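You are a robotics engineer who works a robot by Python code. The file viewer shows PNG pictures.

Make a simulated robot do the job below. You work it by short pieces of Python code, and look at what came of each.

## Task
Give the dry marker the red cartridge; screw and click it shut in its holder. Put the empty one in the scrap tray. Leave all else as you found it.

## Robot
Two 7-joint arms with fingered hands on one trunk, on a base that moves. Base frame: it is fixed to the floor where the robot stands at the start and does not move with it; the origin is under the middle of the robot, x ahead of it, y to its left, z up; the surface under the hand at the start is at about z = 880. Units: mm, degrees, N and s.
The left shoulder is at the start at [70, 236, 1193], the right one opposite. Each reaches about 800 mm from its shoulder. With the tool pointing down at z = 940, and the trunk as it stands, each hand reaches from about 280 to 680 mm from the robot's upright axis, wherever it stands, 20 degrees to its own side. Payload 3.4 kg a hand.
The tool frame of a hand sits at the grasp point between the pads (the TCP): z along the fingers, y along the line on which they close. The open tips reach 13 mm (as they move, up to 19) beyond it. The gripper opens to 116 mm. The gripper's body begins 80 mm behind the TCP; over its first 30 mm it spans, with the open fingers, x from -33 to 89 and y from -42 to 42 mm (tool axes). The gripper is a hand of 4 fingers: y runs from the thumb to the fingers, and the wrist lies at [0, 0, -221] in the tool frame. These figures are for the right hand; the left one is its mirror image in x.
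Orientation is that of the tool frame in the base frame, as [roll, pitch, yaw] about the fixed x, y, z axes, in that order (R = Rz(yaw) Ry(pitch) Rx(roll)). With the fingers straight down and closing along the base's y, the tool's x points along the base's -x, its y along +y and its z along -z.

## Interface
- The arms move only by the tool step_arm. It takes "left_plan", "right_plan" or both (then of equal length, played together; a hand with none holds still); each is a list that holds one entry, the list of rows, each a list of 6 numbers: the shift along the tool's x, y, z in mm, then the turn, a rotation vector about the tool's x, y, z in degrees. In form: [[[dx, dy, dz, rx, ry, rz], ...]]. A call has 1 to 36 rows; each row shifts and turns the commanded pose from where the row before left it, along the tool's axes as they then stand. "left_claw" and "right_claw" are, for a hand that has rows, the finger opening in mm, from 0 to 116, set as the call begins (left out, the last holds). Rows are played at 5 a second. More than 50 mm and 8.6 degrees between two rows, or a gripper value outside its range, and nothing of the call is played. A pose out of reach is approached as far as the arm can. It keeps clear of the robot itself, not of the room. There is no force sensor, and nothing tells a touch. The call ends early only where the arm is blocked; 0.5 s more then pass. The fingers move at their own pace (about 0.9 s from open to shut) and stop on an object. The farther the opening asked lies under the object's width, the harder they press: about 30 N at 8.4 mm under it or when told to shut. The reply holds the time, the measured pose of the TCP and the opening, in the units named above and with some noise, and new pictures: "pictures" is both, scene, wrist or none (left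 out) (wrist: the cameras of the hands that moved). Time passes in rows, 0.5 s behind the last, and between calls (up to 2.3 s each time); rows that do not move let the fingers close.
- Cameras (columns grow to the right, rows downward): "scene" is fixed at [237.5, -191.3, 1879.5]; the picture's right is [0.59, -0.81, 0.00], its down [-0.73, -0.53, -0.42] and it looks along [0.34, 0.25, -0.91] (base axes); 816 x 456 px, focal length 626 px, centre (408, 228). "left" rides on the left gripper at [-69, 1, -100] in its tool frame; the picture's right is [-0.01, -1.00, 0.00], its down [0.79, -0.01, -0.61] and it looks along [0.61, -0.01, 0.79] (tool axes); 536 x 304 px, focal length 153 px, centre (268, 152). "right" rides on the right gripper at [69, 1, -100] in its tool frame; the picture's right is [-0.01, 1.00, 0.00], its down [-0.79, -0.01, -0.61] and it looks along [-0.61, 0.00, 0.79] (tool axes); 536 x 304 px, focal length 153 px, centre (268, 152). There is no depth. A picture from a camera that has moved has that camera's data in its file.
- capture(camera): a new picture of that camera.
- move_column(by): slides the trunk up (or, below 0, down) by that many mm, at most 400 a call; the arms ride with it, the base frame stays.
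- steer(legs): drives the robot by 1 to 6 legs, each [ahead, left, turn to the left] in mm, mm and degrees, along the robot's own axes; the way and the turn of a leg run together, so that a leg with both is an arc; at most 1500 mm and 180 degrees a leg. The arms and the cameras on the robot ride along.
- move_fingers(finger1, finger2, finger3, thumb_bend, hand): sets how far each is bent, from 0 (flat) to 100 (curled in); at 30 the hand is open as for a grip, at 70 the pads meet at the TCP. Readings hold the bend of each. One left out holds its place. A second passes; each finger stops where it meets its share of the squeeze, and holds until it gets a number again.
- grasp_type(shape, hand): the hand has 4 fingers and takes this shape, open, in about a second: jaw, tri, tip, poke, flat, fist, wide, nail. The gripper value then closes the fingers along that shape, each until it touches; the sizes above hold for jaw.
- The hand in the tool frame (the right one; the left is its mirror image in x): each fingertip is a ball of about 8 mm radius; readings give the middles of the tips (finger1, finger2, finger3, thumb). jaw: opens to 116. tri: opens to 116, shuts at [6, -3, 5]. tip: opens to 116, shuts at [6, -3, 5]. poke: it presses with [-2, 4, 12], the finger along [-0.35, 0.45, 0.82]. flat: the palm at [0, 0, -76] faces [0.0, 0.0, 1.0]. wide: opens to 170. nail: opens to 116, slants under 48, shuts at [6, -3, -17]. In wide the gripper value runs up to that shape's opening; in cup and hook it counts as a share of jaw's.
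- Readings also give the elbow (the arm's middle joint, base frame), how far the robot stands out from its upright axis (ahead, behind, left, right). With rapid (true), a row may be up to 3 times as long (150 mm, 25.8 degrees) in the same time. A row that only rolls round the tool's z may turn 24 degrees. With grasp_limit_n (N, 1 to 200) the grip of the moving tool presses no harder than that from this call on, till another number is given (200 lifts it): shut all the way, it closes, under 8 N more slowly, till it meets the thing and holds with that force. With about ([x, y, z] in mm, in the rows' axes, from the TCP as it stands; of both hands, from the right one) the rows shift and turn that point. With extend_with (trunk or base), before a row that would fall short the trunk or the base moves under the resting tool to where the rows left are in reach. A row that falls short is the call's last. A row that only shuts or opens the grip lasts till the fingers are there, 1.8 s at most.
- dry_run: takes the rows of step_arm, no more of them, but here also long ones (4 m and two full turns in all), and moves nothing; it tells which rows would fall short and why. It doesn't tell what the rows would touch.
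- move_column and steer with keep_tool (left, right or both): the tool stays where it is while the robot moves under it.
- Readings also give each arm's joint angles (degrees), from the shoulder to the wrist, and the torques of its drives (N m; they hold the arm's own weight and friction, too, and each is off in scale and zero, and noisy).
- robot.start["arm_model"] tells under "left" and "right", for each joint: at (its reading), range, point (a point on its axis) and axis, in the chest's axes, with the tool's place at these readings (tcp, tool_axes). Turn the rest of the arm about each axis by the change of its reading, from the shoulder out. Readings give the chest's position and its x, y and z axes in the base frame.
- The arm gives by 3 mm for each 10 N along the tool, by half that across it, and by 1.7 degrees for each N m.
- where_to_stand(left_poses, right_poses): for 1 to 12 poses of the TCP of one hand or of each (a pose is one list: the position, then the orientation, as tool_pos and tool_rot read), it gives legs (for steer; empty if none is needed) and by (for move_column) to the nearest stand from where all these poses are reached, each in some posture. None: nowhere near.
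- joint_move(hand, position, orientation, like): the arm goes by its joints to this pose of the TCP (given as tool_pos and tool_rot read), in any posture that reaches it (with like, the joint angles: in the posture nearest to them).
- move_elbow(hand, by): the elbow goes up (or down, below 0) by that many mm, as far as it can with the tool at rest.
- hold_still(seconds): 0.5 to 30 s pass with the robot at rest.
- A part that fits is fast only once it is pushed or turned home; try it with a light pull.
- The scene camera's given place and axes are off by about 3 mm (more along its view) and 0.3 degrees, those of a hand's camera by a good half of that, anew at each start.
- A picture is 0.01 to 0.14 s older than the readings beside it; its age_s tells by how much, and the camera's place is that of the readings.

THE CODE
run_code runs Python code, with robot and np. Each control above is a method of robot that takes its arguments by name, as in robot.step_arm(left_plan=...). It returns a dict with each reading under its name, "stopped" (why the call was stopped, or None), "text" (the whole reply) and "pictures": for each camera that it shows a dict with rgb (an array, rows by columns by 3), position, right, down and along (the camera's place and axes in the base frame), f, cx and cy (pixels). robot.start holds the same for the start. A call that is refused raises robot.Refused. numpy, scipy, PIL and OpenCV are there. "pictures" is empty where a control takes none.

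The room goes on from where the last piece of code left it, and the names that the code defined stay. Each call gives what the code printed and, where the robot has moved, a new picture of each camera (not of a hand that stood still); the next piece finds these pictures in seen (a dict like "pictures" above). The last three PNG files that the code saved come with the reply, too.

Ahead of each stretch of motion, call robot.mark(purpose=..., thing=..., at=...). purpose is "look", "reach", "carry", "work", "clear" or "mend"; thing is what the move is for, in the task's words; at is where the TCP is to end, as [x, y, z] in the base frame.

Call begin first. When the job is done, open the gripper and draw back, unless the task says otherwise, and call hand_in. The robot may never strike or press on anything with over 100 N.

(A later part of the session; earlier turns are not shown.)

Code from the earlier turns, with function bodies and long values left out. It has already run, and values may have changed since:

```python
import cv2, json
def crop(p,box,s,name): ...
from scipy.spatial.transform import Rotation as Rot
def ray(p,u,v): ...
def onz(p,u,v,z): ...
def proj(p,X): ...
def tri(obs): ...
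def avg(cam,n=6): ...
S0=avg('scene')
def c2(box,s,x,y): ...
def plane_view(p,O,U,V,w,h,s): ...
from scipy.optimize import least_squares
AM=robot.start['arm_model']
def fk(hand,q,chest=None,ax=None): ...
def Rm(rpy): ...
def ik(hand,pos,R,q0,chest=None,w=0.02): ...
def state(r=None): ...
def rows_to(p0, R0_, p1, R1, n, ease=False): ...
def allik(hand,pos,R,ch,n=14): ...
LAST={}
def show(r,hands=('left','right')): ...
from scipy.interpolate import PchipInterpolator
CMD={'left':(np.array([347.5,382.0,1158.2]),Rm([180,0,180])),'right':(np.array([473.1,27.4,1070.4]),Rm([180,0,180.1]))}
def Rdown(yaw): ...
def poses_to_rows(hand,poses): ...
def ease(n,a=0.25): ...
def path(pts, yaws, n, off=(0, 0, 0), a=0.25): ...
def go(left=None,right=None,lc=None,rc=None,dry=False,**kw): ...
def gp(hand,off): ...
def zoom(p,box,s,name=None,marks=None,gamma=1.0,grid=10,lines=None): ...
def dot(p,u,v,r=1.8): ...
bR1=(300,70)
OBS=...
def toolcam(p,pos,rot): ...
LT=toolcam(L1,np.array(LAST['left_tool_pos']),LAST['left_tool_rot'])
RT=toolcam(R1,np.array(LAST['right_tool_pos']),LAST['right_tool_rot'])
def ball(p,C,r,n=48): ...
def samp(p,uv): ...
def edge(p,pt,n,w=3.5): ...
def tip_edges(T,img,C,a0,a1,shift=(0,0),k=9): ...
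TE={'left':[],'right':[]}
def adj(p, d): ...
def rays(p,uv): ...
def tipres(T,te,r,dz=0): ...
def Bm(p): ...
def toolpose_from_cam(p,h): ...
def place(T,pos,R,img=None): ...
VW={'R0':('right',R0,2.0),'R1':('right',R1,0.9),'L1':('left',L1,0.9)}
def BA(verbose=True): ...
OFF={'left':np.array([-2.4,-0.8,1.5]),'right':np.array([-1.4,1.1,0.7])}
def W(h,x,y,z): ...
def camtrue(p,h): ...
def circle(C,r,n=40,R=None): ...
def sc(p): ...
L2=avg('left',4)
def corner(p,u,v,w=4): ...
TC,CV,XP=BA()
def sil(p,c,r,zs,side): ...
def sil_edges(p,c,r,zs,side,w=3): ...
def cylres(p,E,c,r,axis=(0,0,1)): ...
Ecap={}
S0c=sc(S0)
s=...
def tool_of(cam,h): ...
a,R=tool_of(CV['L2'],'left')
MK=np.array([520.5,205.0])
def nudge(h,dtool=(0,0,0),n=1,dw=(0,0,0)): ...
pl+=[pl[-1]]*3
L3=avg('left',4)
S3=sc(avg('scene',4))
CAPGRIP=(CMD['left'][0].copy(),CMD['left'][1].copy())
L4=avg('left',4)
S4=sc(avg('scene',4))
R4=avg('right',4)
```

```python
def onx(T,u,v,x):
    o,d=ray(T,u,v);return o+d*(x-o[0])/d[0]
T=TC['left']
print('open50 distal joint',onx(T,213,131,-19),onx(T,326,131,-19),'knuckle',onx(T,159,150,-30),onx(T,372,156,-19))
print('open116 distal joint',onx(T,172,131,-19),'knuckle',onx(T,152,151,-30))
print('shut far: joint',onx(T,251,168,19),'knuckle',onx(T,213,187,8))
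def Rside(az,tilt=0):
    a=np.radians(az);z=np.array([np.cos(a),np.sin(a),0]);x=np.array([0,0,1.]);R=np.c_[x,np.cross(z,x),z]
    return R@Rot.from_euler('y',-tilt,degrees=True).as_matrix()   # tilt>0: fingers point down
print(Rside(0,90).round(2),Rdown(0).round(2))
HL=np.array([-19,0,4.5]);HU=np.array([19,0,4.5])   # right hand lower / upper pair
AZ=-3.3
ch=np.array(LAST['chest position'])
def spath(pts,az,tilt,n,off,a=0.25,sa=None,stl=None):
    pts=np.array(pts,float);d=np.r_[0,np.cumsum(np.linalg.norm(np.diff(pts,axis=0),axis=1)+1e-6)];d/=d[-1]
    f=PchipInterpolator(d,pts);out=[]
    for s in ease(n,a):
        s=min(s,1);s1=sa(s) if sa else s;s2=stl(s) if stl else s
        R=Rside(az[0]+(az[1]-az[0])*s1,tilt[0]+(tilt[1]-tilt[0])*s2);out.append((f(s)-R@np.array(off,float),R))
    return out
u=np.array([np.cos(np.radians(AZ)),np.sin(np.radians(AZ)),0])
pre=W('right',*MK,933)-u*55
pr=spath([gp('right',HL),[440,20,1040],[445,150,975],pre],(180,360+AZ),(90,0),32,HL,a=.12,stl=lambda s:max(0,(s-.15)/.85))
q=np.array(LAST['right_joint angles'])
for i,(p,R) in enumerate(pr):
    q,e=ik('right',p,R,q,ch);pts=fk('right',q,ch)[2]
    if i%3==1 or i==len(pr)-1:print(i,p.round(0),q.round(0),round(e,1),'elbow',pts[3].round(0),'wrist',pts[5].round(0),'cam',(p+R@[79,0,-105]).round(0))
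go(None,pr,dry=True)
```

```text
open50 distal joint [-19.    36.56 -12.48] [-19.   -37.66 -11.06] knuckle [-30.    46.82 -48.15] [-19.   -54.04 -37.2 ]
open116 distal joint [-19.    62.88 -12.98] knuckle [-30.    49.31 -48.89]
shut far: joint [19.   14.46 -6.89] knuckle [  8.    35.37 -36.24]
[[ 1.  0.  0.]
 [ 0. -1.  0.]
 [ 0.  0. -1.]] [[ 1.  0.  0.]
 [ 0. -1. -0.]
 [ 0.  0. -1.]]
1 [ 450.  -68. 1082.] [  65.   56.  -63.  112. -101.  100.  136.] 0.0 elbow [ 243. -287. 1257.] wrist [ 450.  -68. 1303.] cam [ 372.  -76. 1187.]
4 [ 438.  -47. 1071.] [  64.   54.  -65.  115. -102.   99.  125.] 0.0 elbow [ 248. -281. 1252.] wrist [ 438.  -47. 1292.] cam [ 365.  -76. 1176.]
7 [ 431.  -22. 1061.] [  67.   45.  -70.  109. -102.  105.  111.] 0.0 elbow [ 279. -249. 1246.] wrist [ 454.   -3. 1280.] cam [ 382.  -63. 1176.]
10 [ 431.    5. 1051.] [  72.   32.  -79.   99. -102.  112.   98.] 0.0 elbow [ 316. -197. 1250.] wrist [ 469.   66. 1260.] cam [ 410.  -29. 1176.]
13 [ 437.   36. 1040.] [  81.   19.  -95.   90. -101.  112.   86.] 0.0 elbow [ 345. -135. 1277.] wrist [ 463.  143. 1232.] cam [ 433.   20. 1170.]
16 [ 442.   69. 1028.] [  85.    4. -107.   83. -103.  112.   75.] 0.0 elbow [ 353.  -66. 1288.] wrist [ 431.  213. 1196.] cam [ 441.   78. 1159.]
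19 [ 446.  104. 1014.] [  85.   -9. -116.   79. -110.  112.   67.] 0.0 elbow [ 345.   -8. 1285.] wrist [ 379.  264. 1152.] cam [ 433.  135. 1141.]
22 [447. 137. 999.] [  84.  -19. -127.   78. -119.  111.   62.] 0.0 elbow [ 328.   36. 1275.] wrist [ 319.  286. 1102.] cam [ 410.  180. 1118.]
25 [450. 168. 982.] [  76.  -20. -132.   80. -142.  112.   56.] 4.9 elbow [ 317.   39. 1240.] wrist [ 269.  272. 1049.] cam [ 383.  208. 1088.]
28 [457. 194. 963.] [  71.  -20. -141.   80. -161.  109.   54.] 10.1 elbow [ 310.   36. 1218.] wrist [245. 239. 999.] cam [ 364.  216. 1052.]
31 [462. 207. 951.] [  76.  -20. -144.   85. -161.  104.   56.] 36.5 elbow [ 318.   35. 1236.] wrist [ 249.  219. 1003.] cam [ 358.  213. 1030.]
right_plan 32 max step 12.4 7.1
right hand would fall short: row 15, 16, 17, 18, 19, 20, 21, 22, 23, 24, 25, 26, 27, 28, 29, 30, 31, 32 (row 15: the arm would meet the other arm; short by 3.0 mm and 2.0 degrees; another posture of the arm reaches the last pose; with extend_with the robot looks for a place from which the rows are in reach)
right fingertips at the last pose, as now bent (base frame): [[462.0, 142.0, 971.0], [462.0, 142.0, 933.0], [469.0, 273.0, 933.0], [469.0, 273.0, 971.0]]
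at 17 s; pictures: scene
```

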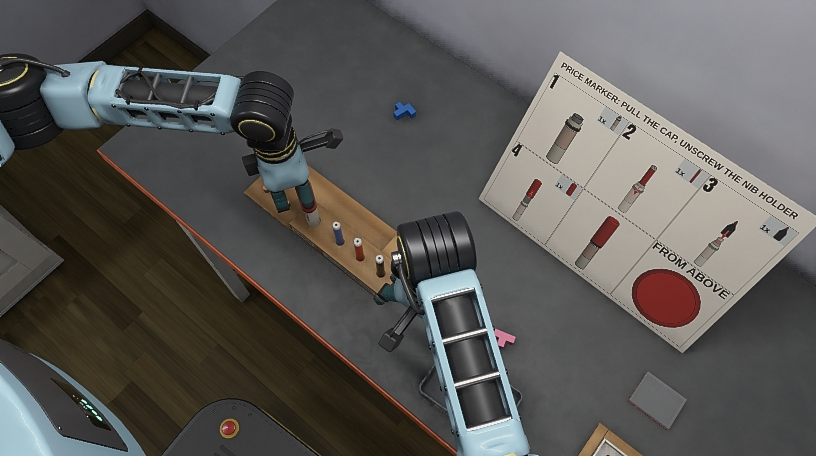

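```python
def sweep(hand,pos,R,ch,n=40,seed=0):
    rg=np.random.default_rng(seed);lo,hi=np.array(AM[hand]['range']).T;out=[]
    for i in range(n):
        q0=rg.uniform([-20,-10,-140,30,-160,-110,-160],[110,70,60,120,160,110,160])
        q,e=ik(hand,np.array(pos,float),R,q0,ch,w=0.002)
        if e<1 and q[1]<90: out.append((q,fk(hand,q,ch)[2][3]))
    return sorted(out,key=lambda t:(t[0][5]>0,t[0][2]))
for name,pos,R in [('hold',[516,205,948],Rside(AZ)),('pre',[460,208,952],Rside(AZ)),('up',[516,205,1060],Rside(AZ)),('red',[510,100,956],Rside(AZ)),('hold+10',[516,205,948],Rside(8))]:
    print(name)
    for q,e in sweep('right',pos,R,ch,18): print('   ',q.round(0),e.round(0))
```

```text
hold
    [  39.   -1. -103.   64.  -48.  -87. -153.] [ 246.  -40. 1104.]
    [  38.   -1. -102.   64.  -49.  -87. -153.] [ 244.  -40. 1102.]
    [  18.   -2.  -72.   64.  -79.  -70. -162.] [ 172.  -36. 1064.]
    [   7.   -8.  -55.   64.  -98.  -59. -162.] [ 130.  -15. 1057.]
    [   2.  -12.  -47.   64. -108.  -54. -160.] [ 111.    1. 1058.]
    [  -3.  -18.  -35.   64. -124.  -47. -156.] [  89.   26. 1064.]
    [  -5.  -20.  -32.   64. -129.  -45. -154.] [  84.   34. 1068.]
    [  -5.  -20.  -32.   64. -129.  -45. -154.] [  84.   34. 1068.]
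    [  42.   -2. -107.   64.  137.   89.   29.] [ 255.  -37. 1111.]
    [ 23.  -1. -80.  64. 108.  75.  20.] [ 191.  -41. 1071.]
    [  1. -13. -44.  64.  69.  52.  20.] [ 106.    6. 1059.]
    [ -5. -20. -32.  64.  51.  45.  26.] [  83.   34. 1068.]
pre
    [  35.    1. -105.   73.  -52.  -95. -157.] [ 230.  -50. 1091.]
    [  34.    1. -103.   73.  -53.  -94. -158.] [ 226.  -51. 1089.]
    [  13.    1.  -76.   73.  -81.  -76. -165.] [ 147.  -51. 1055.]
    [  -1.   -5.  -57.   73. -101.  -62. -165.] [  89.  -26. 1050.]
    [  -5.   -8.  -52.   73. -108.  -58. -164.] [  73.  -15. 1052.]
    [ -14.  -16.  -39.   73. -127.  -49. -158.] [  41.   18. 1064.]
    [ -17.  -20.  -34.   73. -136.  -46. -154.] [  30.   34. 1073.]
    [ -17.  -20.  -34.   73. -136.  -46. -154.] [  30.   34. 1073.]
    [  39.   -0. -110.   73.  134.   97.   25.] [ 243.  -45. 1101.]
    [ 19.   2. -84.  73. 108.  82.  16.] [ 172.  -56. 1062.]
    [ -7.  -9. -50.  73.  70.  57.  17.] [  68.  -11. 1053.]
    [-14. -17. -38.  73.  51.  48.  23.] [  38.   21. 1066.]
    [-17. -20. -34.  73.  44.  46.  26.] [  30.   34. 1073.]
up
    [  49.    6. -100.   91.  -41.  -95. -169.] [ 284.  -77. 1136.]
    [  49.    6. -100.   91.  -41.  -95. -169.] [ 284.  -77. 1136.]
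    [  49.    6. -100.   91.  -41.  -95. -169.] [ 284.  -77. 1136.]
    [  49.    6. -100.   91.  -41.  -95. -169.] [ 284.  -77. 1136.]
    [  53.    6. -104.   91.  144.   98.   14.] [ 296.  -74. 1150.]
    [ 28.   6. -78.  91. 119.  80.  -1.] [ 214.  -75. 1080.]
    [ -0.  -8. -49.  91.  90.  53.  -9.] [  97.  -14. 1053.]
    [ -6. -13. -44.  91.  82.  46.  -8.] [  74.    8. 1058.]
red
    [  40.   21. -102.   87.  -52.  -88. -153.] [ 244. -145. 1112.]
    [  29.   22.  -89.   87.  -62.  -80. -158.] [ 209. -149. 1089.]
    [  23.   21.  -82.   87.  -67.  -76. -160.] [ 189. -148. 1079.]
    [  -2.    9.  -47.   87.  -95.  -51. -165.] [  88.  -98. 1047.]
    [  -7.    4.  -40.   87. -103.  -45. -163.] [  68.  -76. 1046.]
    [ -14.   -6.  -27.   87. -123.  -34. -156.] [  38.  -30. 1052.]
    [ -20.  -20.  -14.   87. -156.  -25. -136.] [  21.   26. 1071.]
    [ -20.  -20.  -14.   87. -156.  -25. -136.] [  21.   26. 1071.]
    [  48.   18. -114.   87.  137.   93.   32.] [ 272. -135. 1133.]
    [ 23.  21. -81.  87. 112.  75.  19.] [ 186. -147. 1077.]
    [ -8.   4. -39.  87.  76.  44.  17.] [  66.  -75. 1046.]
    [-16. -10. -24.  87.  51.  31.  28.] [  32.  -17. 1056.]
    [-20. -20. -14.  87.  24.  25.  44.] [  20.   26. 1071.]
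    [-20. -20. -14.  87.  24.  25.  44.] [  20.   26. 1071.]
hold+10
    [  41.    7. -105.   73.  -53.  -79. -152.] [ 255.  -82. 1108.]
    [  23.    8.  -79.   73.  -75.  -64. -159.] [ 190.  -85. 1069.]
    [   6.    1.  -56.   73.  -97.  -48. -161.] [ 126.  -57. 1050.]
    [   2.   -2.  -49.   73. -106.  -43. -159.] [ 107.  -42. 1049.]
    [  -5.  -10.  -36.   73. -124.  -34. -153.] [  78.  -11. 1053.]
    [ -11.  -20.  -23.   73. -154.  -27. -137.] [  56.   30. 1067.]
    [ -11.  -20.  -23.   73. -154.  -27. -137.] [  56.   30. 1067.]
    [  47.    5. -113.   73.  135.   83.   32.] [ 273.  -73. 1124.]
    [ 25.   8. -83.  73. 109.  66.  21.] [ 200.  -86. 1073.]
    [  1.  -3. -47.  73.  73.  42.  21.] [ 104.  -39. 1049.]
    [ -5. -10. -36.  73.  56.  34.  27.] [  78.  -11. 1053.]
    [ -6. -11. -35.  73.  54.  33.  28.] [  76.   -8. 1054.]
    [-11. -20. -23.  73.  26.  27.  43.] [  56.   30. 1067.]
at 17 s; pictures: none, as the robot has not moved
```

```python
qn=np.array([64.2,57.4,-62.8,112.2,-100.9,99.7,140.6])
Rpre=Rside(AZ);ppre=pre-Rpre@HL
qe,e=ik('right',ppre,Rpre,np.array([5,-3,-62,73,88,68,15.]),ch);print(qe,e)
def jpath(ctrl,n):
    ctrl=np.array(ctrl,float);f=PchipInterpolator(np.linspace(0,1,len(ctrl)),ctrl)
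    ss=np.linspace(0,1,400);Q=f(ss);F=[fk('right',q,ch) for q in Q]
    d=[0]+[max(np.linalg.norm(F[i+1][0]-F[i][0])/35,np.degrees(Rot.from_matrix(F[i][1].T@F[i+1][1]).magnitude())/8,np.abs(Q[i+1]-Q[i]).max()/14) for i in range(399)]
    d=np.cumsum(d);print('length in rows',d[-1])
    return [f(np.interp(s*d[-1],d,ss)) for s in ease(n,.08)]
def report(Q,step=3):
    for i,q in enumerate(Q):
        if i%step==step-1 or i==len(Q)-1:
            p,R,pts=fk('right',q,ch);print(i,q.round(0),'tcp',p.round(0),'z',R[:,2].round(2),'x',R[:,0].round(2),'wr',pts[5].round(0),'el',pts[3].round(0))
ctrl=[qn,[35,45,-55,112,-85,55,125],[15,30,-52,102,-10,25,85],[5,10,-57,88,65,45,35],qe]
Q=jpath(ctrl,34);report(Q)
```

```text
[  3.96  -2.29 -64.08  72.75  86.94  67.43  14.58] 0.00022364132825452004
length in rows 28.34769866363396
2 [  57.   55.  -61.  112. -100.   89.  139.] tcp [ 450.  -23. 1053.] z [ 0.01  0.19 -0.98] x [-1.   -0.04 -0.02] wr [ 447.  -66. 1271.] el [ 237. -284. 1236.]
5 [ 47.  51. -58. 112. -95.  73. 134.] tcp [ 432.   65. 1030.] z [-0.02  0.5  -0.86] x [-0.99 -0.1  -0.03] wr [ 436.  -47. 1221.] el [ 230. -271. 1201.]
8 [ 37.  46. -55. 112. -87.  58. 127.] tcp [ 404.  148. 1037.] z [-0.06  0.78 -0.62] x [-0.99 -0.11 -0.03] wr [ 417.  -25. 1174.] el [ 217. -255. 1165.]
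11 [ 29.  42. -54. 111. -73.  45. 118.] tcp [ 387.  204. 1067.] z [-0.06  0.95 -0.31] x [-1.   -0.05  0.04] wr [ 400.   -6. 1136.] el [ 202. -238. 1136.]
14 [ 24.  38. -53. 108. -53.  35. 108.] tcp [ 398.  226. 1100.] z [ 0.04  1.   -0.02] x [-0.97  0.05  0.22] wr [ 389.    5. 1104.] el [ 188. -224. 1117.]
17 [ 19.  34. -52. 105. -30.  28.  96.] tcp [ 427.  229. 1114.] z [0.22 0.96 0.18] x [-0.88  0.12  0.46] wr [ 377.   17. 1073.] el [ 174. -208. 1099.]
20 [ 14.  29. -52. 101.  -4.  25.  81.] tcp [ 451.  229. 1110.] z [0.41 0.86 0.31] x [-0.71  0.09  0.69] wr [ 360.   39. 1041.] el [ 158. -186. 1081.]
23 [ 10.  22. -53.  97.  24.  30.  64.] tcp [ 465.  227. 1107.] z [0.58 0.69 0.43] x [-0.55 -0.05  0.83] wr [ 335.   74. 1013.] el [ 141. -155. 1065.]
26 [  6.  15. -55.  92.  51.  38.  46.] tcp [ 483.  216. 1081.] z [0.79 0.46 0.41] x [-0.38 -0.15  0.91] wr [308. 115. 992.] el [ 126. -122. 1054.]
29 [  5.   6. -58.  84.  73.  50.  28.] tcp [ 491.  210. 1023.] z [0.96 0.2  0.22] x [-0.19 -0.14  0.97] wr [280. 166. 975.] el [ 117.  -81. 1048.]
32 [  4.  -1. -63.  75.  86.  64.  16.] tcp [470. 208. 958.] z [ 1.   -0.02  0.01] x [-0.01 -0.03  1.  ] wr [248. 213. 956.] el [ 112.  -43. 1049.]
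33 [  4.  -2. -64.  73.  87.  67.  15.] tcp [462. 207. 951.] z [ 1.   -0.06 -0.  ] x [0. 0. 1.] wr [241. 220. 951.] el [ 111.  -38. 1050.]
at 17 s; pictures: none, as the robot has not moved
```

```python
def fkv(hand,Q,chest):
    m=AM[hand];n=len(Q);R=np.tile(np.eye(3),(n,1,1));t=np.zeros((n,3));pts=[]
    for i in range(7):
        a=np.array(m['axis'][i]);a=a/np.linalg.norm(a);p=np.array(m['point'][i]);pts.append(R@p+t)
        Ri=Rot.from_rotvec(np.outer(np.radians(Q[:,i]-m['at'][i]),a)).as_matrix()
        t=t+np.einsum('nij,nj->ni',R,p-Ri@p);R=R@Ri
    A=np.array(robot.start['chest axes']).T
    Rt=A@(R@np.array(m['tool_axes']).T);U,_,Vt=np.linalg.svd(Rt)
    return chest+(R@np.array(m['tcp'])+t)@A.T,U@Vt,[chest+p@A.T for p in pts]
def hand_sph(sx):
    S=[[x,y,z,r] for x in(-19,19) for y,z,r in[(-30,4,11),(30,4,11),(-45,-40,14),(45,-40,14)]]
    return np.array(S+[[0,0,-100,52],[sx*77,0,-108,24],[sx*50,0,-125,20],[0,0,-160,48],[0,0,-221,62]],float)
def arm_sph(hand,Q,chest):
    p,R,pts=fkv(hand,Q,chest);S=hand_sph(1 if hand=='right' else -1)
    C=p[:,None]+np.einsum('nij,kj->nki',R,S[:,:3]);r=list(S[:,3])
    ex=np.stack([pts[3]+(pts[5]-pts[3])*s for s in(0,.25,.5,.75)],1)
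    return np.concatenate([C,ex],1),np.array(r+[62,52,50,48]),p,R
def boxd(C,lo,hi): return np.linalg.norm(np.maximum(0,np.maximum(np.array(lo)-C,C-np.array(hi))),axis=-1)
def clear(C,r,other):
    d=[boxd(C,[355,-900,840],[1200,650,880])-r,boxd(C,[480,25,880],[612,240,915])-r,boxd(C,[504,48,880],[524,152,982])-r,boxd(C,[507,192,880],[533,218,1020])-r,boxd(C,[-150,-20,1130],[130,350,1600])-r]
    oc,orr=other;d.append((np.linalg.norm(C[:,:,None]-oc[None,None],axis=-1)-orr).min(-1)-r)
    return np.stack(d,-1)
oc,orr,_,_=arm_sph('left',np.array([LAST['left_joint angles']]),ch);other=(oc[0],orr)
from scipy.interpolate import CubicSpline
lo,hi=np.array(AM['right']['range']).T
ss=np.linspace(0,1,41);kn=np.linspace(0,1,7)
def cost(x):
    Q=CubicSpline(kn,np.vstack([qn,x.reshape(-1,7),qe]))(ss);C,r,p,R=arm_sph('right',Q,ch);d=clear(C,r,other)
    marg=np.minimum(45,12+(1-ss)*250)[:,None,None]
    ang=np.degrees(Rot.from_matrix(np.einsum('nji,njk->nik',R[:-1],R[1:])).as_rotvec())
    return np.r_[(np.diff(Q,axis=0)*[1,1,1,1,.5,.6,.4]).ravel(),np.diff(p,axis=0).ravel()*.45,ang.ravel()*1.2,np.diff(p,2,axis=0).ravel()*.8,np.maximum(0,marg-d).ravel()*.7,np.maximum(0,32-Q[:,5])*2,np.maximum(0,Q-hi+10).ravel(),np.maximum(0,lo+10-Q).ravel()]
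c0=PchipInterpolator(np.linspace(0,1,5),np.array([qn,[35,65,-50,105,-85,55,125],[15,55,-45,100,-10,32,85],[5,30,-55,92,65,45,35],qe]))(kn[1:-1])
s=least_squares(cost,c0.ravel(),max_nfev=60);print(s.cost)
CT=CubicSpline(kn,np.vstack([qn,s.x.reshape(-1,7),qe]))
Q=jpath(CT(np.linspace(0,1,30)),36);report(Q)
C,r_,p,R=arm_sph('right',np.array(Q),ch);print(clear(C,r_,other).min(1).round(0)[2::3])
```

```text
1439.2174236753713
length in rows 24.246626466010024
2 [ 62.  60. -61. 110. -93.  92. 140.] tcp [ 449.  -62. 1076.] z [-0.03  0.18 -0.98] x [-1.    0.05  0.04] wr [ 456. -101. 1294.] el [ 227. -298. 1257.]
5 [ 56.  63. -60. 107. -81.  80. 137.] tcp [ 446.  -36. 1065.] z [-0.07  0.44 -0.89] x [-0.98  0.12  0.14] wr [ 461. -134. 1262.] el [ 210. -307. 1251.]
8 [ 50.  65. -60. 104. -68.  68. 132.] tcp [ 444.  -11. 1054.] z [-0.06  0.68 -0.74] x [-0.95  0.17  0.24] wr [ 458. -160. 1217.] el [ 194. -312. 1242.]
11 [ 42.  66. -61. 102. -52.  56. 122.] tcp [ 441.   15. 1044.] z [-0.01  0.85 -0.53] x [-0.91  0.21  0.35] wr [ 443. -173. 1161.] el [ 181. -313. 1230.]
14 [ 34.  65. -62. 101. -33.  47. 109.] tcp [ 437.   41. 1036.] z [ 0.1   0.95 -0.3 ] x [-0.86  0.23  0.46] wr [ 416. -169. 1101.] el [ 169. -310. 1211.]
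17 [ 25.  61. -63. 101. -10.  40.  90.] tcp [ 432.   68. 1027.] z [ 0.25  0.97 -0.08] x [-0.78  0.24  0.57] wr [ 378. -145. 1044.] el [ 158. -301. 1186.]
20 [ 17.  55. -64. 101.  15.  37.  69.] tcp [ 427.   96. 1019.] z [0.42 0.9  0.1 ] x [-0.69  0.24  0.68] wr [ 333. -103.  996.] el [ 144. -283. 1154.]
23 [  9.  46. -64. 100.  38.  39.  47.] tcp [ 421.  123. 1011.] z [0.61 0.76 0.22] x [-0.57  0.23  0.79] wr [285. -46. 962.] el [ 126. -254. 1118.]
26 [  4.  35. -66.  99.  56.  45.  30.] tcp [ 414.  150. 1003.] z [0.78 0.56 0.26] x [-0.43  0.2   0.88] wr [240.  25. 946.] el [ 106. -212. 1084.]
29 [  0.  23. -67.  94.  70.  54.  18.] tcp [417. 173. 991.] z [0.92 0.33 0.21] x [-0.27  0.15  0.95] wr [213. 100. 944.] el [  93. -156. 1058.]
32 [  1.   8. -66.  84.  81.  63.  14.] tcp [438. 195. 970.] z [0.99 0.09 0.1 ] x [-0.1   0.07  0.99] wr [218. 174. 948.] el [  96.  -87. 1046.]
35 [  4.  -2. -64.  73.  87.  67.  15.] tcp [462. 207. 951.] z [ 1.   -0.06 -0.  ] x [0. 0. 1.] wr [241. 220. 951.] el [ 111.  -38. 1050.]
[[175. 161. 118. 223. 224. 173.]
 [155. 148. 101. 201. 230. 152.]
 [137. 118.  87. 180. 228. 132.]
 [121.  95.  70. 161. 221. 114.]
 [107.  84.  58. 142. 210.  97.]
 [ 88.  79.  59. 124. 196.  82.]
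 [ 56.  78.  53. 107. 162.  70.]
 [ 46.  79.  52.  93. 125.  60.]
 [ 47.  81.  57.  86.  93.  51.]
 [ 43.  69.  59.  76.  72.  45.]
 [ 30.  40.  48.  55.  45.  31.]
 [ 19.  10.  36.  32.  20.  34.]]
at 17 s; pictures: none, as the robot has not moved
```

```python
def q2poses(Q,p0,R0_,p1,R1):
    p,R,_=fkv('right',np.array(Q),ch);pa,Ra,_=fkv('right',np.array([qn]),ch);out=[];n=len(Q)
    for i in range(n):
        s=(i+1)/n
        dp=(1-s)*(p0-pa[0])+s*(p1-p[-1]);dr=(1-s)*Rot.from_matrix(R0_@Ra[0].T).as_rotvec()+s*Rot.from_matrix(R1@R[-1].T).as_rotvec()
        out.append((p[i]+dp,Rot.from_rotvec(dr).as_matrix()@R[i]))
    return out
Q=jpath(CT(np.linspace(0,1,30)),27)
pr=q2poses(Q,*CMD['right'],ppre,Rpre)
go(None,pr,dry=True)
def P_(pt,R,off): return (np.array(pt,float)-R@off,R)
hold=P_([*MK,929],Rpre,HL)
go(None,pr+[hold,(hold[0]+[0,0,10],Rpre)],dry=True)
# tray poses in the model, wrist family B
for az in(-90,-60,-30,0,30):
    for tl in(45,60,75):
        R=Rside(az,tl);foot=np.array([441,-165,886.])-np.array([np.cos(np.radians(az)),np.sin(np.radians(az)),0])*40
        pin=foot+R[:,0]*88;p=pin-R@HU
        q,e=ik('right',p,R,np.array([0,30,-40,100,130,80,30.]),ch);print(az,tl,pin.round(0),q.round(0),round(e,1),fk('right',q,ch)[2][3].round(0))
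```

```text
length in rows 24.246626466010024
right_plan 27 max step 19.4 7.6
every row is in reach
right fingertips at the last pose, as now bent (base frame): [[462.0, 142.0, 971.0], [462.0, 142.0, 933.0], [469.0, 273.0, 933.0], [469.0, 273.0, 971.0]]
right_plan 29 max step 53.7 7.6
every row is in reach
right fingertips at the last pose, as now bent (base frame): [[515.0, 140.0, 977.0], [515.0, 140.0, 939.0], [523.0, 271.0, 939.0], [523.0, 271.0, 977.0]]
-90 45 [ 441. -187.  948.] [ 10.   9. -18.  96. 145. 112.   5.] 0.0 [ 153. -107. 1057.]
-90 60 [ 441. -201.  930.] [  8.  11.  -9. 100. 161. 109.   1.] 0.0 [ 146. -122. 1058.]
-90 75 [ 441. -210.  909.] [  9.  -2.  12. 100. 161. 104. -17.] 0.0 [ 150.  -71. 1055.]
-60 45 [ 452. -184.  948.] [  1.  30. -28. 113. 161.  99.  -3.] 0.0 [ 109. -197. 1076.]
-60 60 [ 459. -196.  930.] [ -2.   8.  -3. 111. 161.  94. -30.] 0.0 [  98. -111. 1048.]
-60 75 [ 464. -204.  909.] [  7.  -7.  16. 103. 161.  97. -50.] 0.0 [ 141.  -49. 1054.]
-30 45 [ 460. -176.  948.] [-21.   8.  -1. 124. 161.  66. -51.] 0.2 [   9. -114. 1058.]
-30 60 [ 472. -183.  930.] [ -4. -19.  19. 117. 161.  76. -86.] 0.1 [  88.    5. 1057.]
-30 75 [ 480. -188.  909.] [  9. -16.  25. 106. 161.  92. -89.] 0.1 [ 148.  -12. 1061.]
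0 45 [ 463. -165.  948.] [  90.   79. -144.  123.  161.   42.   23.] 13.4 [ 147. -340. 1298.]
0 60 [ 477. -165.  930.] [  90.   76. -144.  116.  161.   31.   28.] 51.4 [ 161. -336. 1297.]
0 75 [ 486. -165.  909.] [  90.   70. -144.  101.  161.    7.   38.] 83.6 [ 190. -325. 1297.]
30 45 [ 460. -154.  948.] [  96.   86. -144.  113.  161.    4.    0.] 6.4 [ 116. -346. 1301.]
30 60 [ 472. -147.  930.] [  94.   77. -144.  106.  161.    2.    7.] 40.8 [ 161. -337. 1303.]
30 75 [ 480. -142.  909.] [ 30.  67. -54. 104.  63. -59.  94.] 0.0 [ 158. -317. 1217.]
at 17 s; pictures: scene
```

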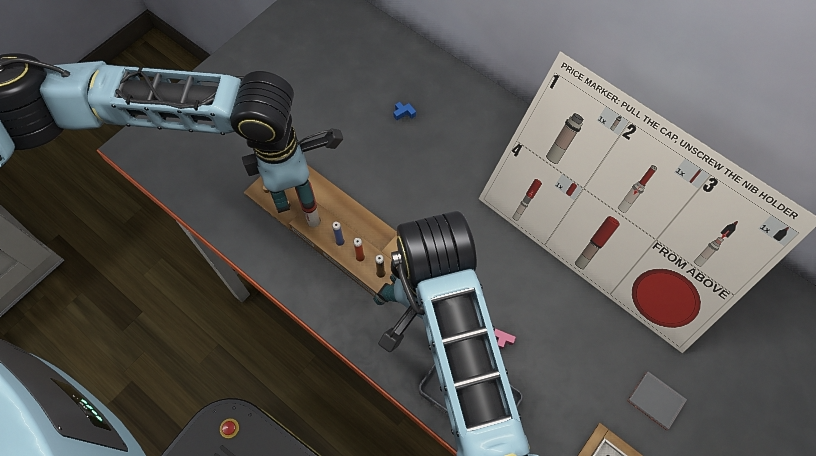

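```python
robot.mark(purpose='reach',thing="the marker's barrel, to hold it in its holder",at=[516,205,951])
r=robot.grasp_type(shape='wide',hand='right');show(r,['right'])
r=robot.move_fingers(finger2=54,finger3=54,thumb_bend=30,hand='right');show(r,['right'])
```

```text
t 17.8 stopped None
right [452.8, -74.9, 1084.6] [-180.0, 0.0, -179.8] gap 170.0 wide q [64.5, 57.4, -62.6, 112.2, -100.6, 100.0, 140.6] elbow [238.5, -288.2, 1260.4]
    tips [[19.2, 93.6, -11.7], [-18.8, 92.6, -11.8], [-19.9, -92.5, -11.9], [18.5, -93.8, -12.7]] bend [0.0, 0.0, 0.0, 0.0] tq [8.23, 1.49, 4.48, 0.58, 0.09, -0.1, 0.05]
base [9.4, 162.4, 0.4] chest [12.9, 163.7, 1320.4]
t 19.3 stopped None
right [452.8, -74.9, 1084.6] [-180.0, 0.0, -179.8] gap 146.9 fingers q [64.5, 57.4, -62.6, 112.2, -100.6, 100.0, 140.6] elbow [238.5, -288.2, 1260.4]
    tips [[19.2, 94.0, -12.7], [-18.9, 51.8, 8.6], [-19.8, -56.2, 8.6], [19.4, -66.1, 5.3]] bend [0.0, 39.0, 37.0, 29.0] tq [8.7, 1.16, 4.4, 0.64, 0.12, -0.06, -0.01]
base [9.4, 162.4, 0.4] chest [12.9, 163.7, 1320.4]
at 19 s; pictures: scene, right
```

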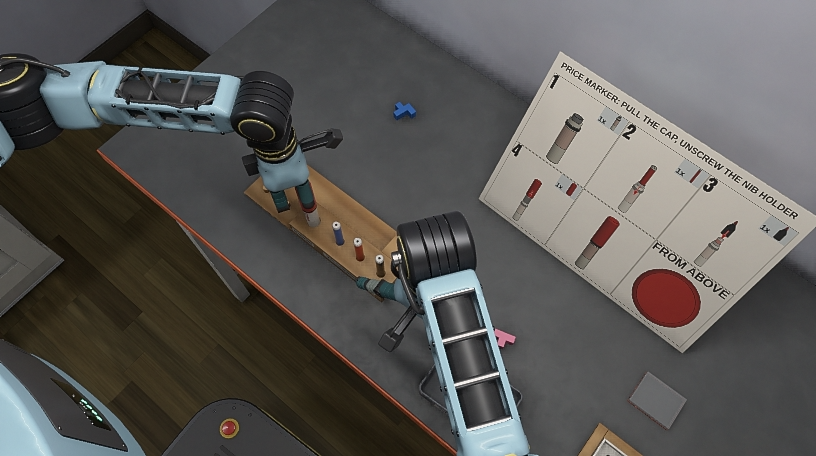

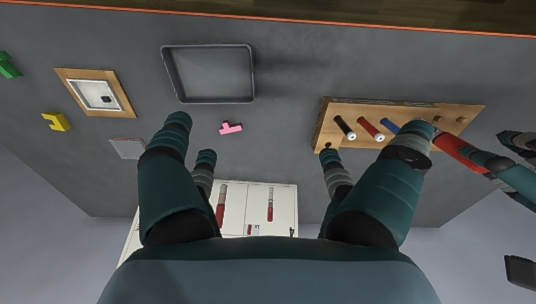

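```python
ppre=W('right',*MK,936)-u*58-Rpre@HL
Q=jpath(CT(np.linspace(0,1,30)),29)
pr=q2poses(Q,*CMD['right'],ppre,Rpre)
p0=CMD['left'][0];pl=[(p0+(CAPGRIP[0]-p0)*s,CAPGRIP[1]) for s in ease(7)]
go(pl,pr,dry=True)
r=go(pl,pr)
L5=avg('left',4);S5=sc(avg('scene',4));R5=avg('right',4)
zoom(R5,(130,20,410,230),5,'r.png',gamma=.8);zoom(S5,(200,130,400,330),5,'s.png',gamma=.7)
```

```text
length in rows 24.246626466010024
left_plan 29 max step 3.2 0.0
right_plan 29 max step 18.4 7.1
every row is in reach
left fingertips at the last pose, as now bent (base frame): [[530.0, 217.0, 1002.0], [493.0, 230.0, 1002.0], [487.0, 222.0, 1002.0], [511.0, 190.0, 1003.0]]
right fingertips at the last pose, as now bent (base frame): [[439.0, 115.0, 974.0], [464.0, 156.0, 936.0], [469.0, 263.0, 935.0], [466.0, 274.0, 973.0]]
t 27.4 stopped None
left [506.4, 217.1, 1006.7] [-179.7, -0.2, 145.3] gap 14.7 tri q [70.9, 19.7, -80.9, 82.0, 72.1, -89.9, 116.0] elbow [329.6, 468.4, 1237.5]
    tips [[-18.6, 16.0, 4.1], [19.2, 4.8, 4.5], [18.6, -5.0, 3.6], [-18.4, -17.8, 3.3]] bend [65.0, 72.0, 72.0, 62.0] tq [12.78, -0.74, 6.86, 0.97, 0.14, -0.11, -0.09]
right [456.6, 208.2, 954.9] [136.7, -89.8, 39.9] gap 146.9 fingers q [-5.4, -6.4, -53.0, 74.7, 73.6, 59.2, 15.4] elbow [72.2, -17.9, 1053.7]
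    tips [[19.1, 94.8, -13.0], [-18.5, 31.8, 4.8], [-18.6, -32.1, 4.7], [19.4, -66.1, 5.3]] bend [0.0, 54.0, 54.0, 29.0] tq [3.36, -6.08, -1.33, 4.18, -0.52, 0.27, 0.05]
base [9.4, 162.4, 0.4] chest [11.7, 164.3, 1323.3]
    left cmd [ 507.08  215.11 1005.5 ] meas-cmd [-0.68  1.99  1.2 ] [-0.13  0.34  0.3 ]
    right cmd [459.5 207.5 954.3] meas-cmd [-2.9  0.7  0.6] [-0.13  0.15 -0.1 ]
at 27 s; pictures: scene, right, left, r.png, s.png
```

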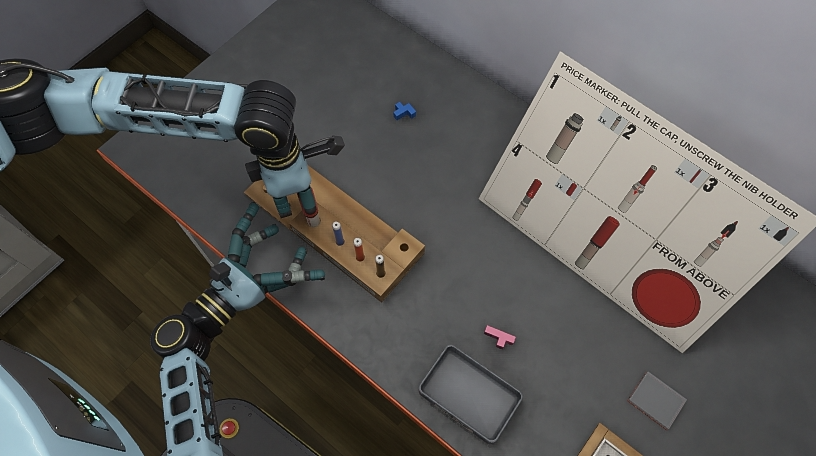

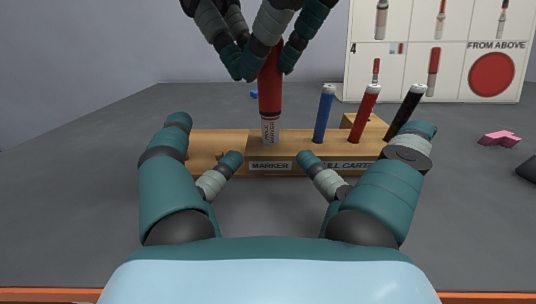

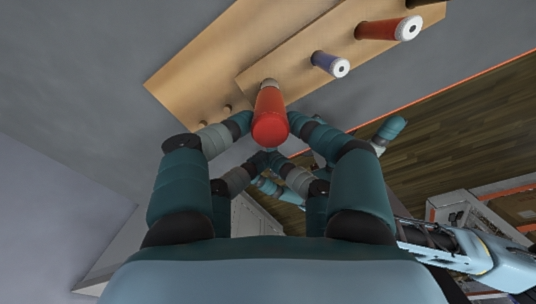

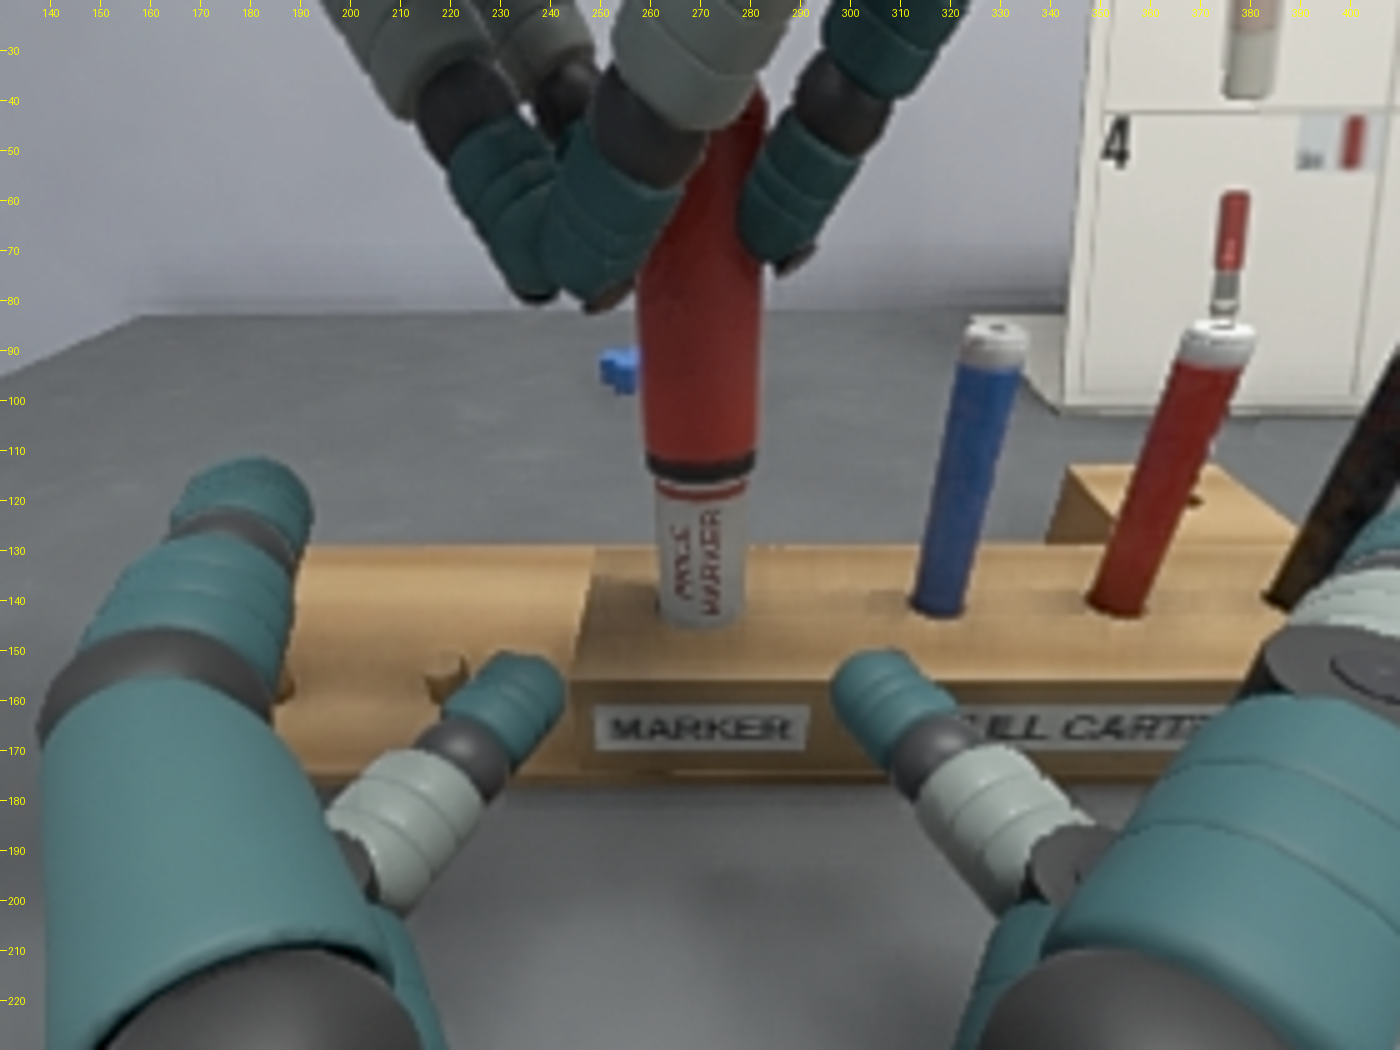

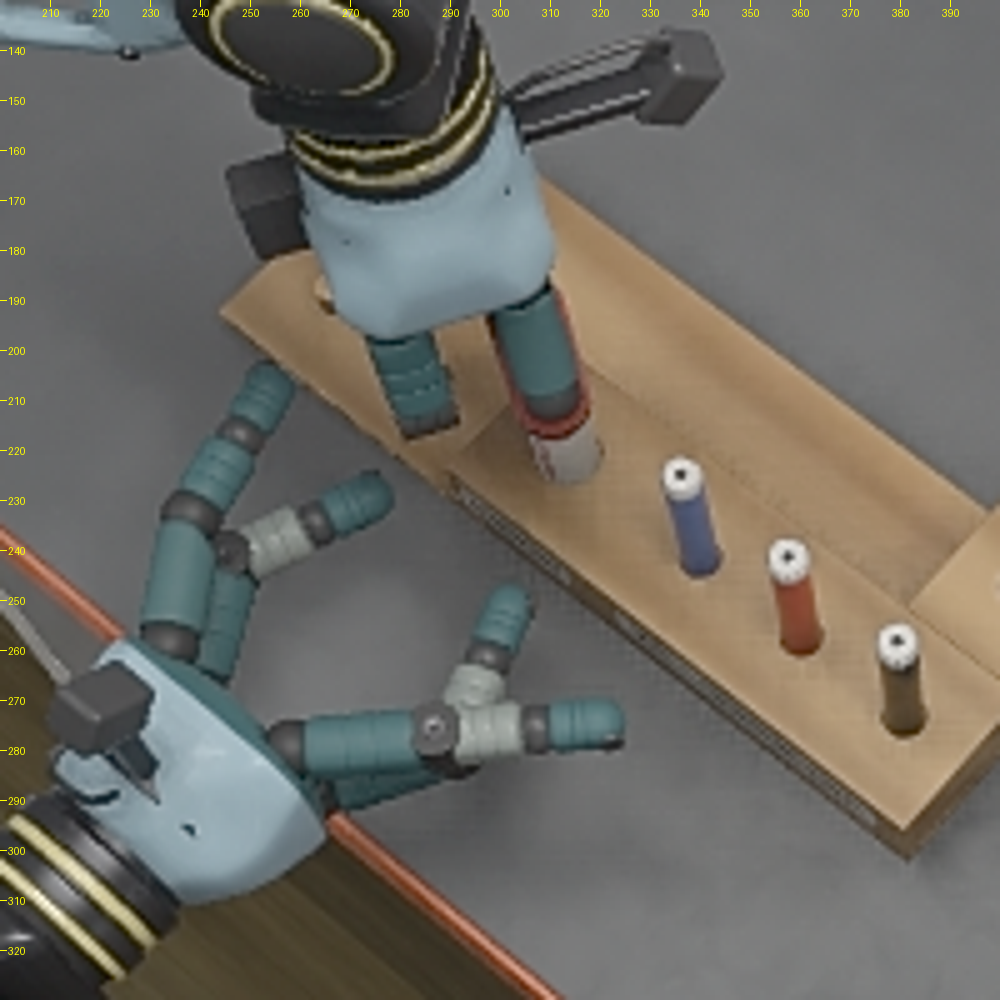

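```python
VW['R5']=('right',R5,1.0)
OBS['blue']['R5']=dot(R5,329.3,85.7,1.6);OBS['red']['R5']=dot(R5,374,84.7,1.6)
print(OBS['blue']['R5'],OBS['red']['R5'])
OBS['stepFL']['R5']=(244.0,156.0);OBS['stepBL']['R5']=(248.9,129.0)
OBS['stepBL']['S']=(316.6,203.0)
OBS['hole']['S']=dot(S5,403.5,247,3.5)
OBS['FR']['S']=(380.9,296.1)
for C in [[-19,32,4.7],[-19,-32,4.7],[19,-66,5]]:
    TE['right'].append((C,tip_edges(RT,R5,C,*((-10,90) if C[1]<0 else (90,190)))))
TC,CV,XP=BA()
zoom(R5,(210,70,400,180),7,'r.png',marks=[proj(CV['R5'],XP[k]) for k in XP],lines=[E for C,E in TE['right'][-3:]])
Ecap['R5']=(CV['R5'],[sil_edges(CV['R5'],MK,12.4,np.linspace(958,982,10),s) for s in(-1,1)])
for n in Ecap: Ecap[n]=(CV[n] if n!='S' else sc(S0),Ecap[n][1])
s=least_squares(lambda x:np.concatenate([cylres(p,E,[x[0],x[1],0],x[2]) for p,Es in Ecap.values() for E in Es]),[*MK,12],loss='soft_l1',f_scale=.3)
print('cap axis',s.x,{n:[np.median(cylres(p,E,[s.x[0],s.x[1],0],s.x[2])).round(2) for E in Es] for n,(p,Es) in Ecap.items()})
a,R=tool_of(CV['R5'],'right');print('tool',a,a-CMD['right'][0],np.degrees(Rot.from_matrix(R@CMD['right'][1].T).as_rotvec()),'barrel in tool',R.T@(np.array([*s.x[:2],932])-a))
for n,v in {'ring bottom':116.5,'ring top':113.2}.items(): print(n,onx(CV['R5'],270,v,s.x[0]-12))
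Eb=[sil_edges(CV['R5'],MK,10.7,np.linspace(920,942,10),s_) for s_ in(-1,1)];print('barrel r',[np.median(cylres(CV['R5'],E,[*s.x[:2],0],0)) for E in Eb])
for k in('blue','red'):
    Eb=[sil_edges(CV['R5'],XP[k],6,np.linspace(935,970,10),s_) for s_ in(-1,1)];print(k,'r',[np.median(cylres(CV['R5'],E,XP[k],0)) for E in Eb])
```

```text
(np.float64(329.68), np.float64(85.57)) (np.float64(374.03), np.float64(82.78))
cost 74.08018820429132 mount L [-0.32  0.04  0.1  -0.07  0.04 -0.02] [-68.9    1.32 -99.94] R [-0.53 -0.17 -0.65 -0.06 -0.39  0.08] [  69.53    0.48 -100.41] S [ 2.27 -0.92 -0.04  0.03  0.18 -0.15] r 7.766150976474605
R0 [-0.14  0.13 -1.87 -0.11  0.06  0.05]
R1 [-0.2  -0.39 -1.62 -0.14  0.03  0.03]
L1 [-0.05 -0.41  0.6   0.02 -0.01  0.07]
L2 [-0.44  0.42  1.8  -0.05 -0.08 -0.06]
R5 [ 0.65  0.58 -0.31  0.15  0.01 -0.14]
blue [516.49 144.63 981.82] {'S': [0.3, 0.3], 'L1': [0.0, -0.1], 'R1': [-0.0, -0.1], 'L2': [-0.0, 0.1], 'R5': [-0.2, -0.4]}
red [514.15 100.2  982.89] {'S': [-0.1, -0.2], 'L1': [-0.1, 0.0], 'R0': [-0.0, 0.0], 'L2': [0.0, -0.0], 'R5': [0.1, 0.5]}
black [511.51  55.42 982.63] {'S': [-0.1, -0.0], 'L1': [0.0, 0.0], 'R0': [0.0, 0.0]}
cFL [499.62 356.49 884.4 ] {'S': [0.1, -0.1], 'R0': [-0.1, -0.2], 'R1': [0.1, 0.0]}
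cBL [612.95 349.66 884.4 ] {'S': [-0.2, 0.5], 'L1': [-0.0, -0.1], 'L2': [-0.2, -0.0]}
stepFL [492.41 236.32 915.11] {'S': [-0.2, 0.1], 'R0': [0.2, -0.3], 'R1': [-0.3, -0.0], 'R5': [-0.0, -0.5]}
FR [480.04  32.04 915.18] {'S': [-0.2, 0.3], 'R0': [0.1, -0.3], 'R1': [0.0, 0.1], 'L1': [-0.2, -0.4]}
peg1 [524.21 274.12 896.77] {'S': [0.1, -0.2], 'R0': [-0.5, -0.1], 'L1': [-0.2, 0.7]}
peg2 [526.31 323.59 896.75] {'S': [0.0, 0.1], 'R0': [0.1, 0.1], 'R1': [0.0, 0.0]}
captop [ 520.77  205.77 1017.26] {'S': [-0.1, 0.1], 'R1': [-0.0, 0.1]}
hole [571.23  52.15 915.18] {'R0': [0.3, -0.1], 'R1': [0.6, 0.1], 'S': [0.7, 0.3]}
stepBL [551.63 232.01 915.53] {'L1': [-0.0, 0.3], 'L2': [0.2, -0.5], 'R5': [1.0, 0.3], 'S': [-3.0, -3.2]}
cap axis [520.2  204.83  12.38] {'S': [np.float64(-0.19), np.float64(0.31)], 'R1': [np.float64(0.07), np.float64(-0.14)], 'L1': [np.float64(0.15), np.float64(-0.09)], 'L2': [np.float64(0.48), np.float64(0.13)], 'R5': [np.float64(0.02), np.float64(-0.13)]}
tool [456.45 209.55 953.38] [-3.06  2.06 -0.92] [ 0.01  0.26 -0.08] barrel in tool [-21.09   0.95  64.01]
ring bottom [508.2  205.57 954.01]
ring top [508.2  205.54 957.72]
barrel r [np.float64(11.06625698042772), np.float64(10.604290400654325)]
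blue r [np.float64(6.208544409822574), np.float64(6.1976843586733565)]
red r [np.float64(7.407016160378554), np.float64(5.281075066601675)]
at 27 s; pictures: r.png
```

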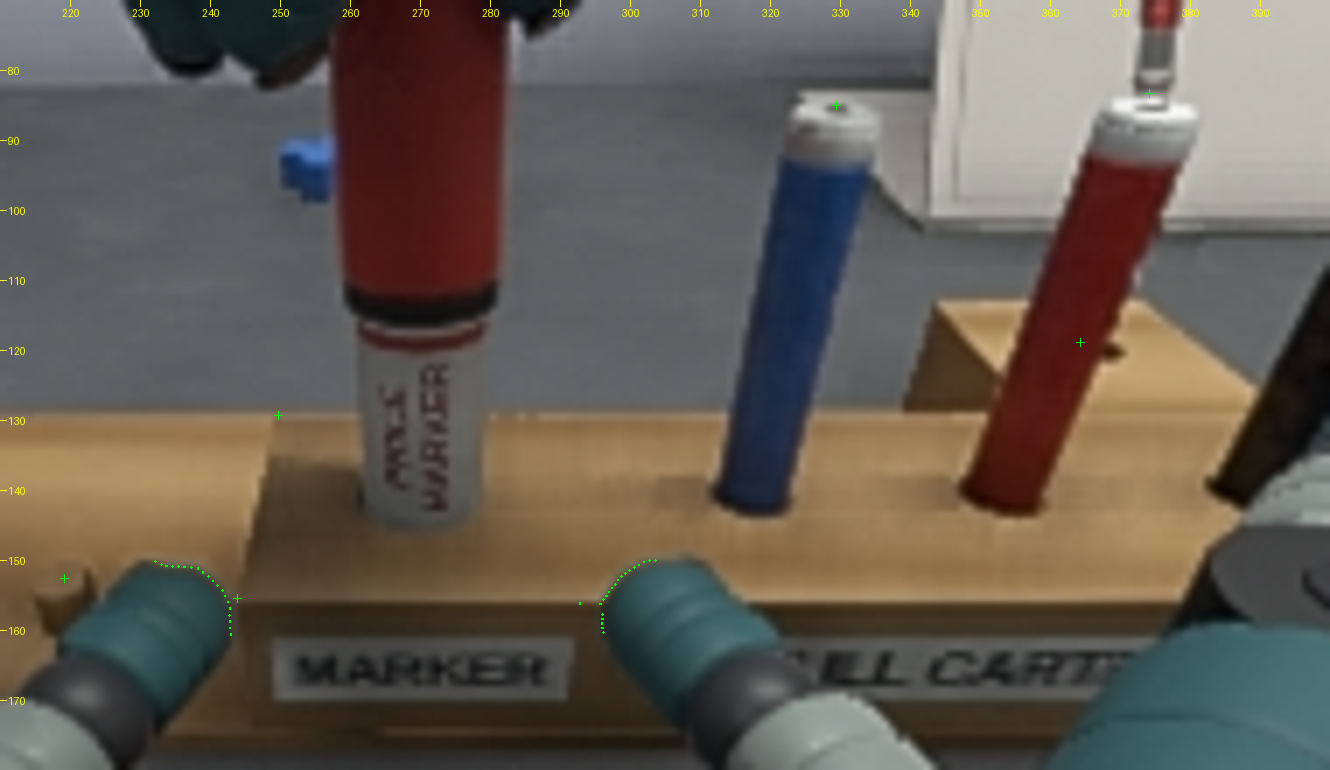

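```python
OBS['red']['R5']=(374.4,85.2);OBS['stepBL'].pop('S');OBS['hole'].pop('S')
TC,CV,XP=BA()
for n in Ecap: Ecap[n]=(CV[n] if n!='S' else sc(S0),Ecap[n][1])
s=least_squares(lambda x:np.concatenate([cylres(p,E,[x[0],x[1],0],x[2]) for p,Es in Ecap.values() for E in Es]),[*MK,12],loss='soft_l1',f_scale=.3)
MK=s.x[:2].copy();print('axis',s.x)
a,R=tool_of(CV['R5'],'right');b=R.T@(np.array([*MK,933])-a);print('tool',a,a-CMD['right'][0],'barrel in tool',b)
OFF['right']=a-CMD['right'][0]
pr=spath([gp('right',HL),W('right',*MK,933.5)],(AZ,AZ),(0,0),8,HL)
r=go(None,pr)
R6=avg('right',4);S6=sc(avg('scene',4))
R6c,a,R=camtrue(R6,'right');print(a-CMD['right'][0])
tips=[a+R@np.array(t) for t in r['right_fingertips']]
zoom(R6c,(170,60,450,220),5,'r.png',gamma=.8,marks=[proj(R6c,XP[k]) for k in XP],lines=[ball(R6c,t,7.8) for t in tips]+[proj(R6c,circle([*MK,915.2],10.8))])
zoom(S6,(260,170,380,280),9,'s.png',gamma=.7,lines=[ball(S6,t,7.8) for t in tips]+[proj(S6,circle([*MK,933],10.8))])
```

```text
cost 31.007696639160613 mount L [-0.26 -0.13  0.12 -0.14  0.02 -0.04] [-69.03   1.26 -99.83] R [-0.44 -0.28 -0.66 -0.09 -0.41  0.01] [  69.63    0.56 -100.36] S [ 2.45 -1.1   0.43 -0.01  0.17 -0.08] r 7.777186581430228
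R0 [-0.62 -0.2  -2.42 -0.04  0.02 -0.  ]
R1 [-0.3  -0.43 -1.09 -0.17  0.04 -0.01]
L1 [ 0.01 -0.31  0.42  0.01  0.01  0.09]
L2 [-0.52  0.48  1.47  0.01 -0.08 -0.05]
R5 [ 0.98  0.53 -0.29 -0.05  0.02 -0.02]
blue [516.57 144.83 981.8 ] {'S': [0.1, -0.1], 'L1': [0.0, -0.1], 'R1': [0.0, -0.0], 'L2': [0.0, 0.1], 'R5': [-0.1, 0.0]}
red [513.92 100.04 981.83] {'S': [-0.1, -0.0], 'L1': [-0.0, 0.0], 'R0': [-0.1, -0.1], 'L2': [-0.0, -0.1], 'R5': [0.0, -0.0]}
black [511.37  55.24 981.73] {'S': [0.0, 0.0], 'L1': [0.0, 0.0], 'R0': [0.0, 0.1]}
cFL [499.41 355.95 884.4 ] {'S': [0.2, -0.0], 'R0': [-0.0, -0.1], 'R1': [0.1, 0.0]}
cBL [612.73 349.66 884.41] {'S': [-0.4, 0.4], 'L1': [0.0, -0.2], 'L2': [-0.2, -0.1]}
stepFL [492.33 236.14 914.86] {'S': [-0.2, 0.0], 'R0': [0.3, -0.1], 'R1': [-0.4, -0.1], 'R5': [0.0, -0.2]}
FR [479.86  32.05 914.87] {'S': [-0.2, 0.2], 'R0': [0.2, -0.1], 'R1': [0.1, -0.1], 'L1': [0.0, -0.4]}
peg1 [524.11 274.13 896.28] {'S': [-0.0, -0.2], 'R0': [-0.5, 0.0], 'L1': [-0.0, 0.5]}
peg2 [526.21 323.53 896.28] {'S': [-0.0, 0.1], 'R0': [0.1, 0.1], 'R1': [-0.1, -0.0]}
captop [ 520.42  205.25 1017.62] {'S': [-0.1, 0.1], 'R1': [-0.1, 0.1]}
hole [571.24  51.15 914.86] {'R0': [-0.1, 0.0], 'R1': [0.1, -0.0]}
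stepBL [551.49 232.53 916.05] {'L1': [-0.2, 0.6], 'L2': [-0.2, -0.2], 'R5': [0.6, 0.1]}
axis [520.23 204.96  12.38]
tool [456.78 209.5  953.4 ] [-2.73  2.   -0.9 ] barrel in tool [-20.12   0.85  63.69]
t 29.6 stopped None
right [516.1, 203.6, 952.1] [132.9, -89.8, 43.6] gap 146.9 fingers q [6.3, -6.3, -54.5, 67.2, 82.9, 58.8, 16.2] elbow [125.5, -18.3, 1055.4]
    tips [[19.1, 94.8, -13.0], [-18.5, 31.8, 4.8], [-18.6, -32.1, 4.7], [19.4, -66.1, 5.3]] bend [0.0, 54.0, 54.0, 29.0] tq [5.42, -6.01, -0.47, 4.62, -0.44, 0.2, 0.06]
base [9.4, 162.4, 0.4] chest [12.5, 164.3, 1321.5]
    right cmd [518.46 203.22 953.4 ] meas-cmd [-2.36  0.38 -1.3 ] [-0.14  0.14 -0.2 ]
[-2.18  1.39  0.2 ]
at 30 s; pictures: scene, right, r.png, s.png
```

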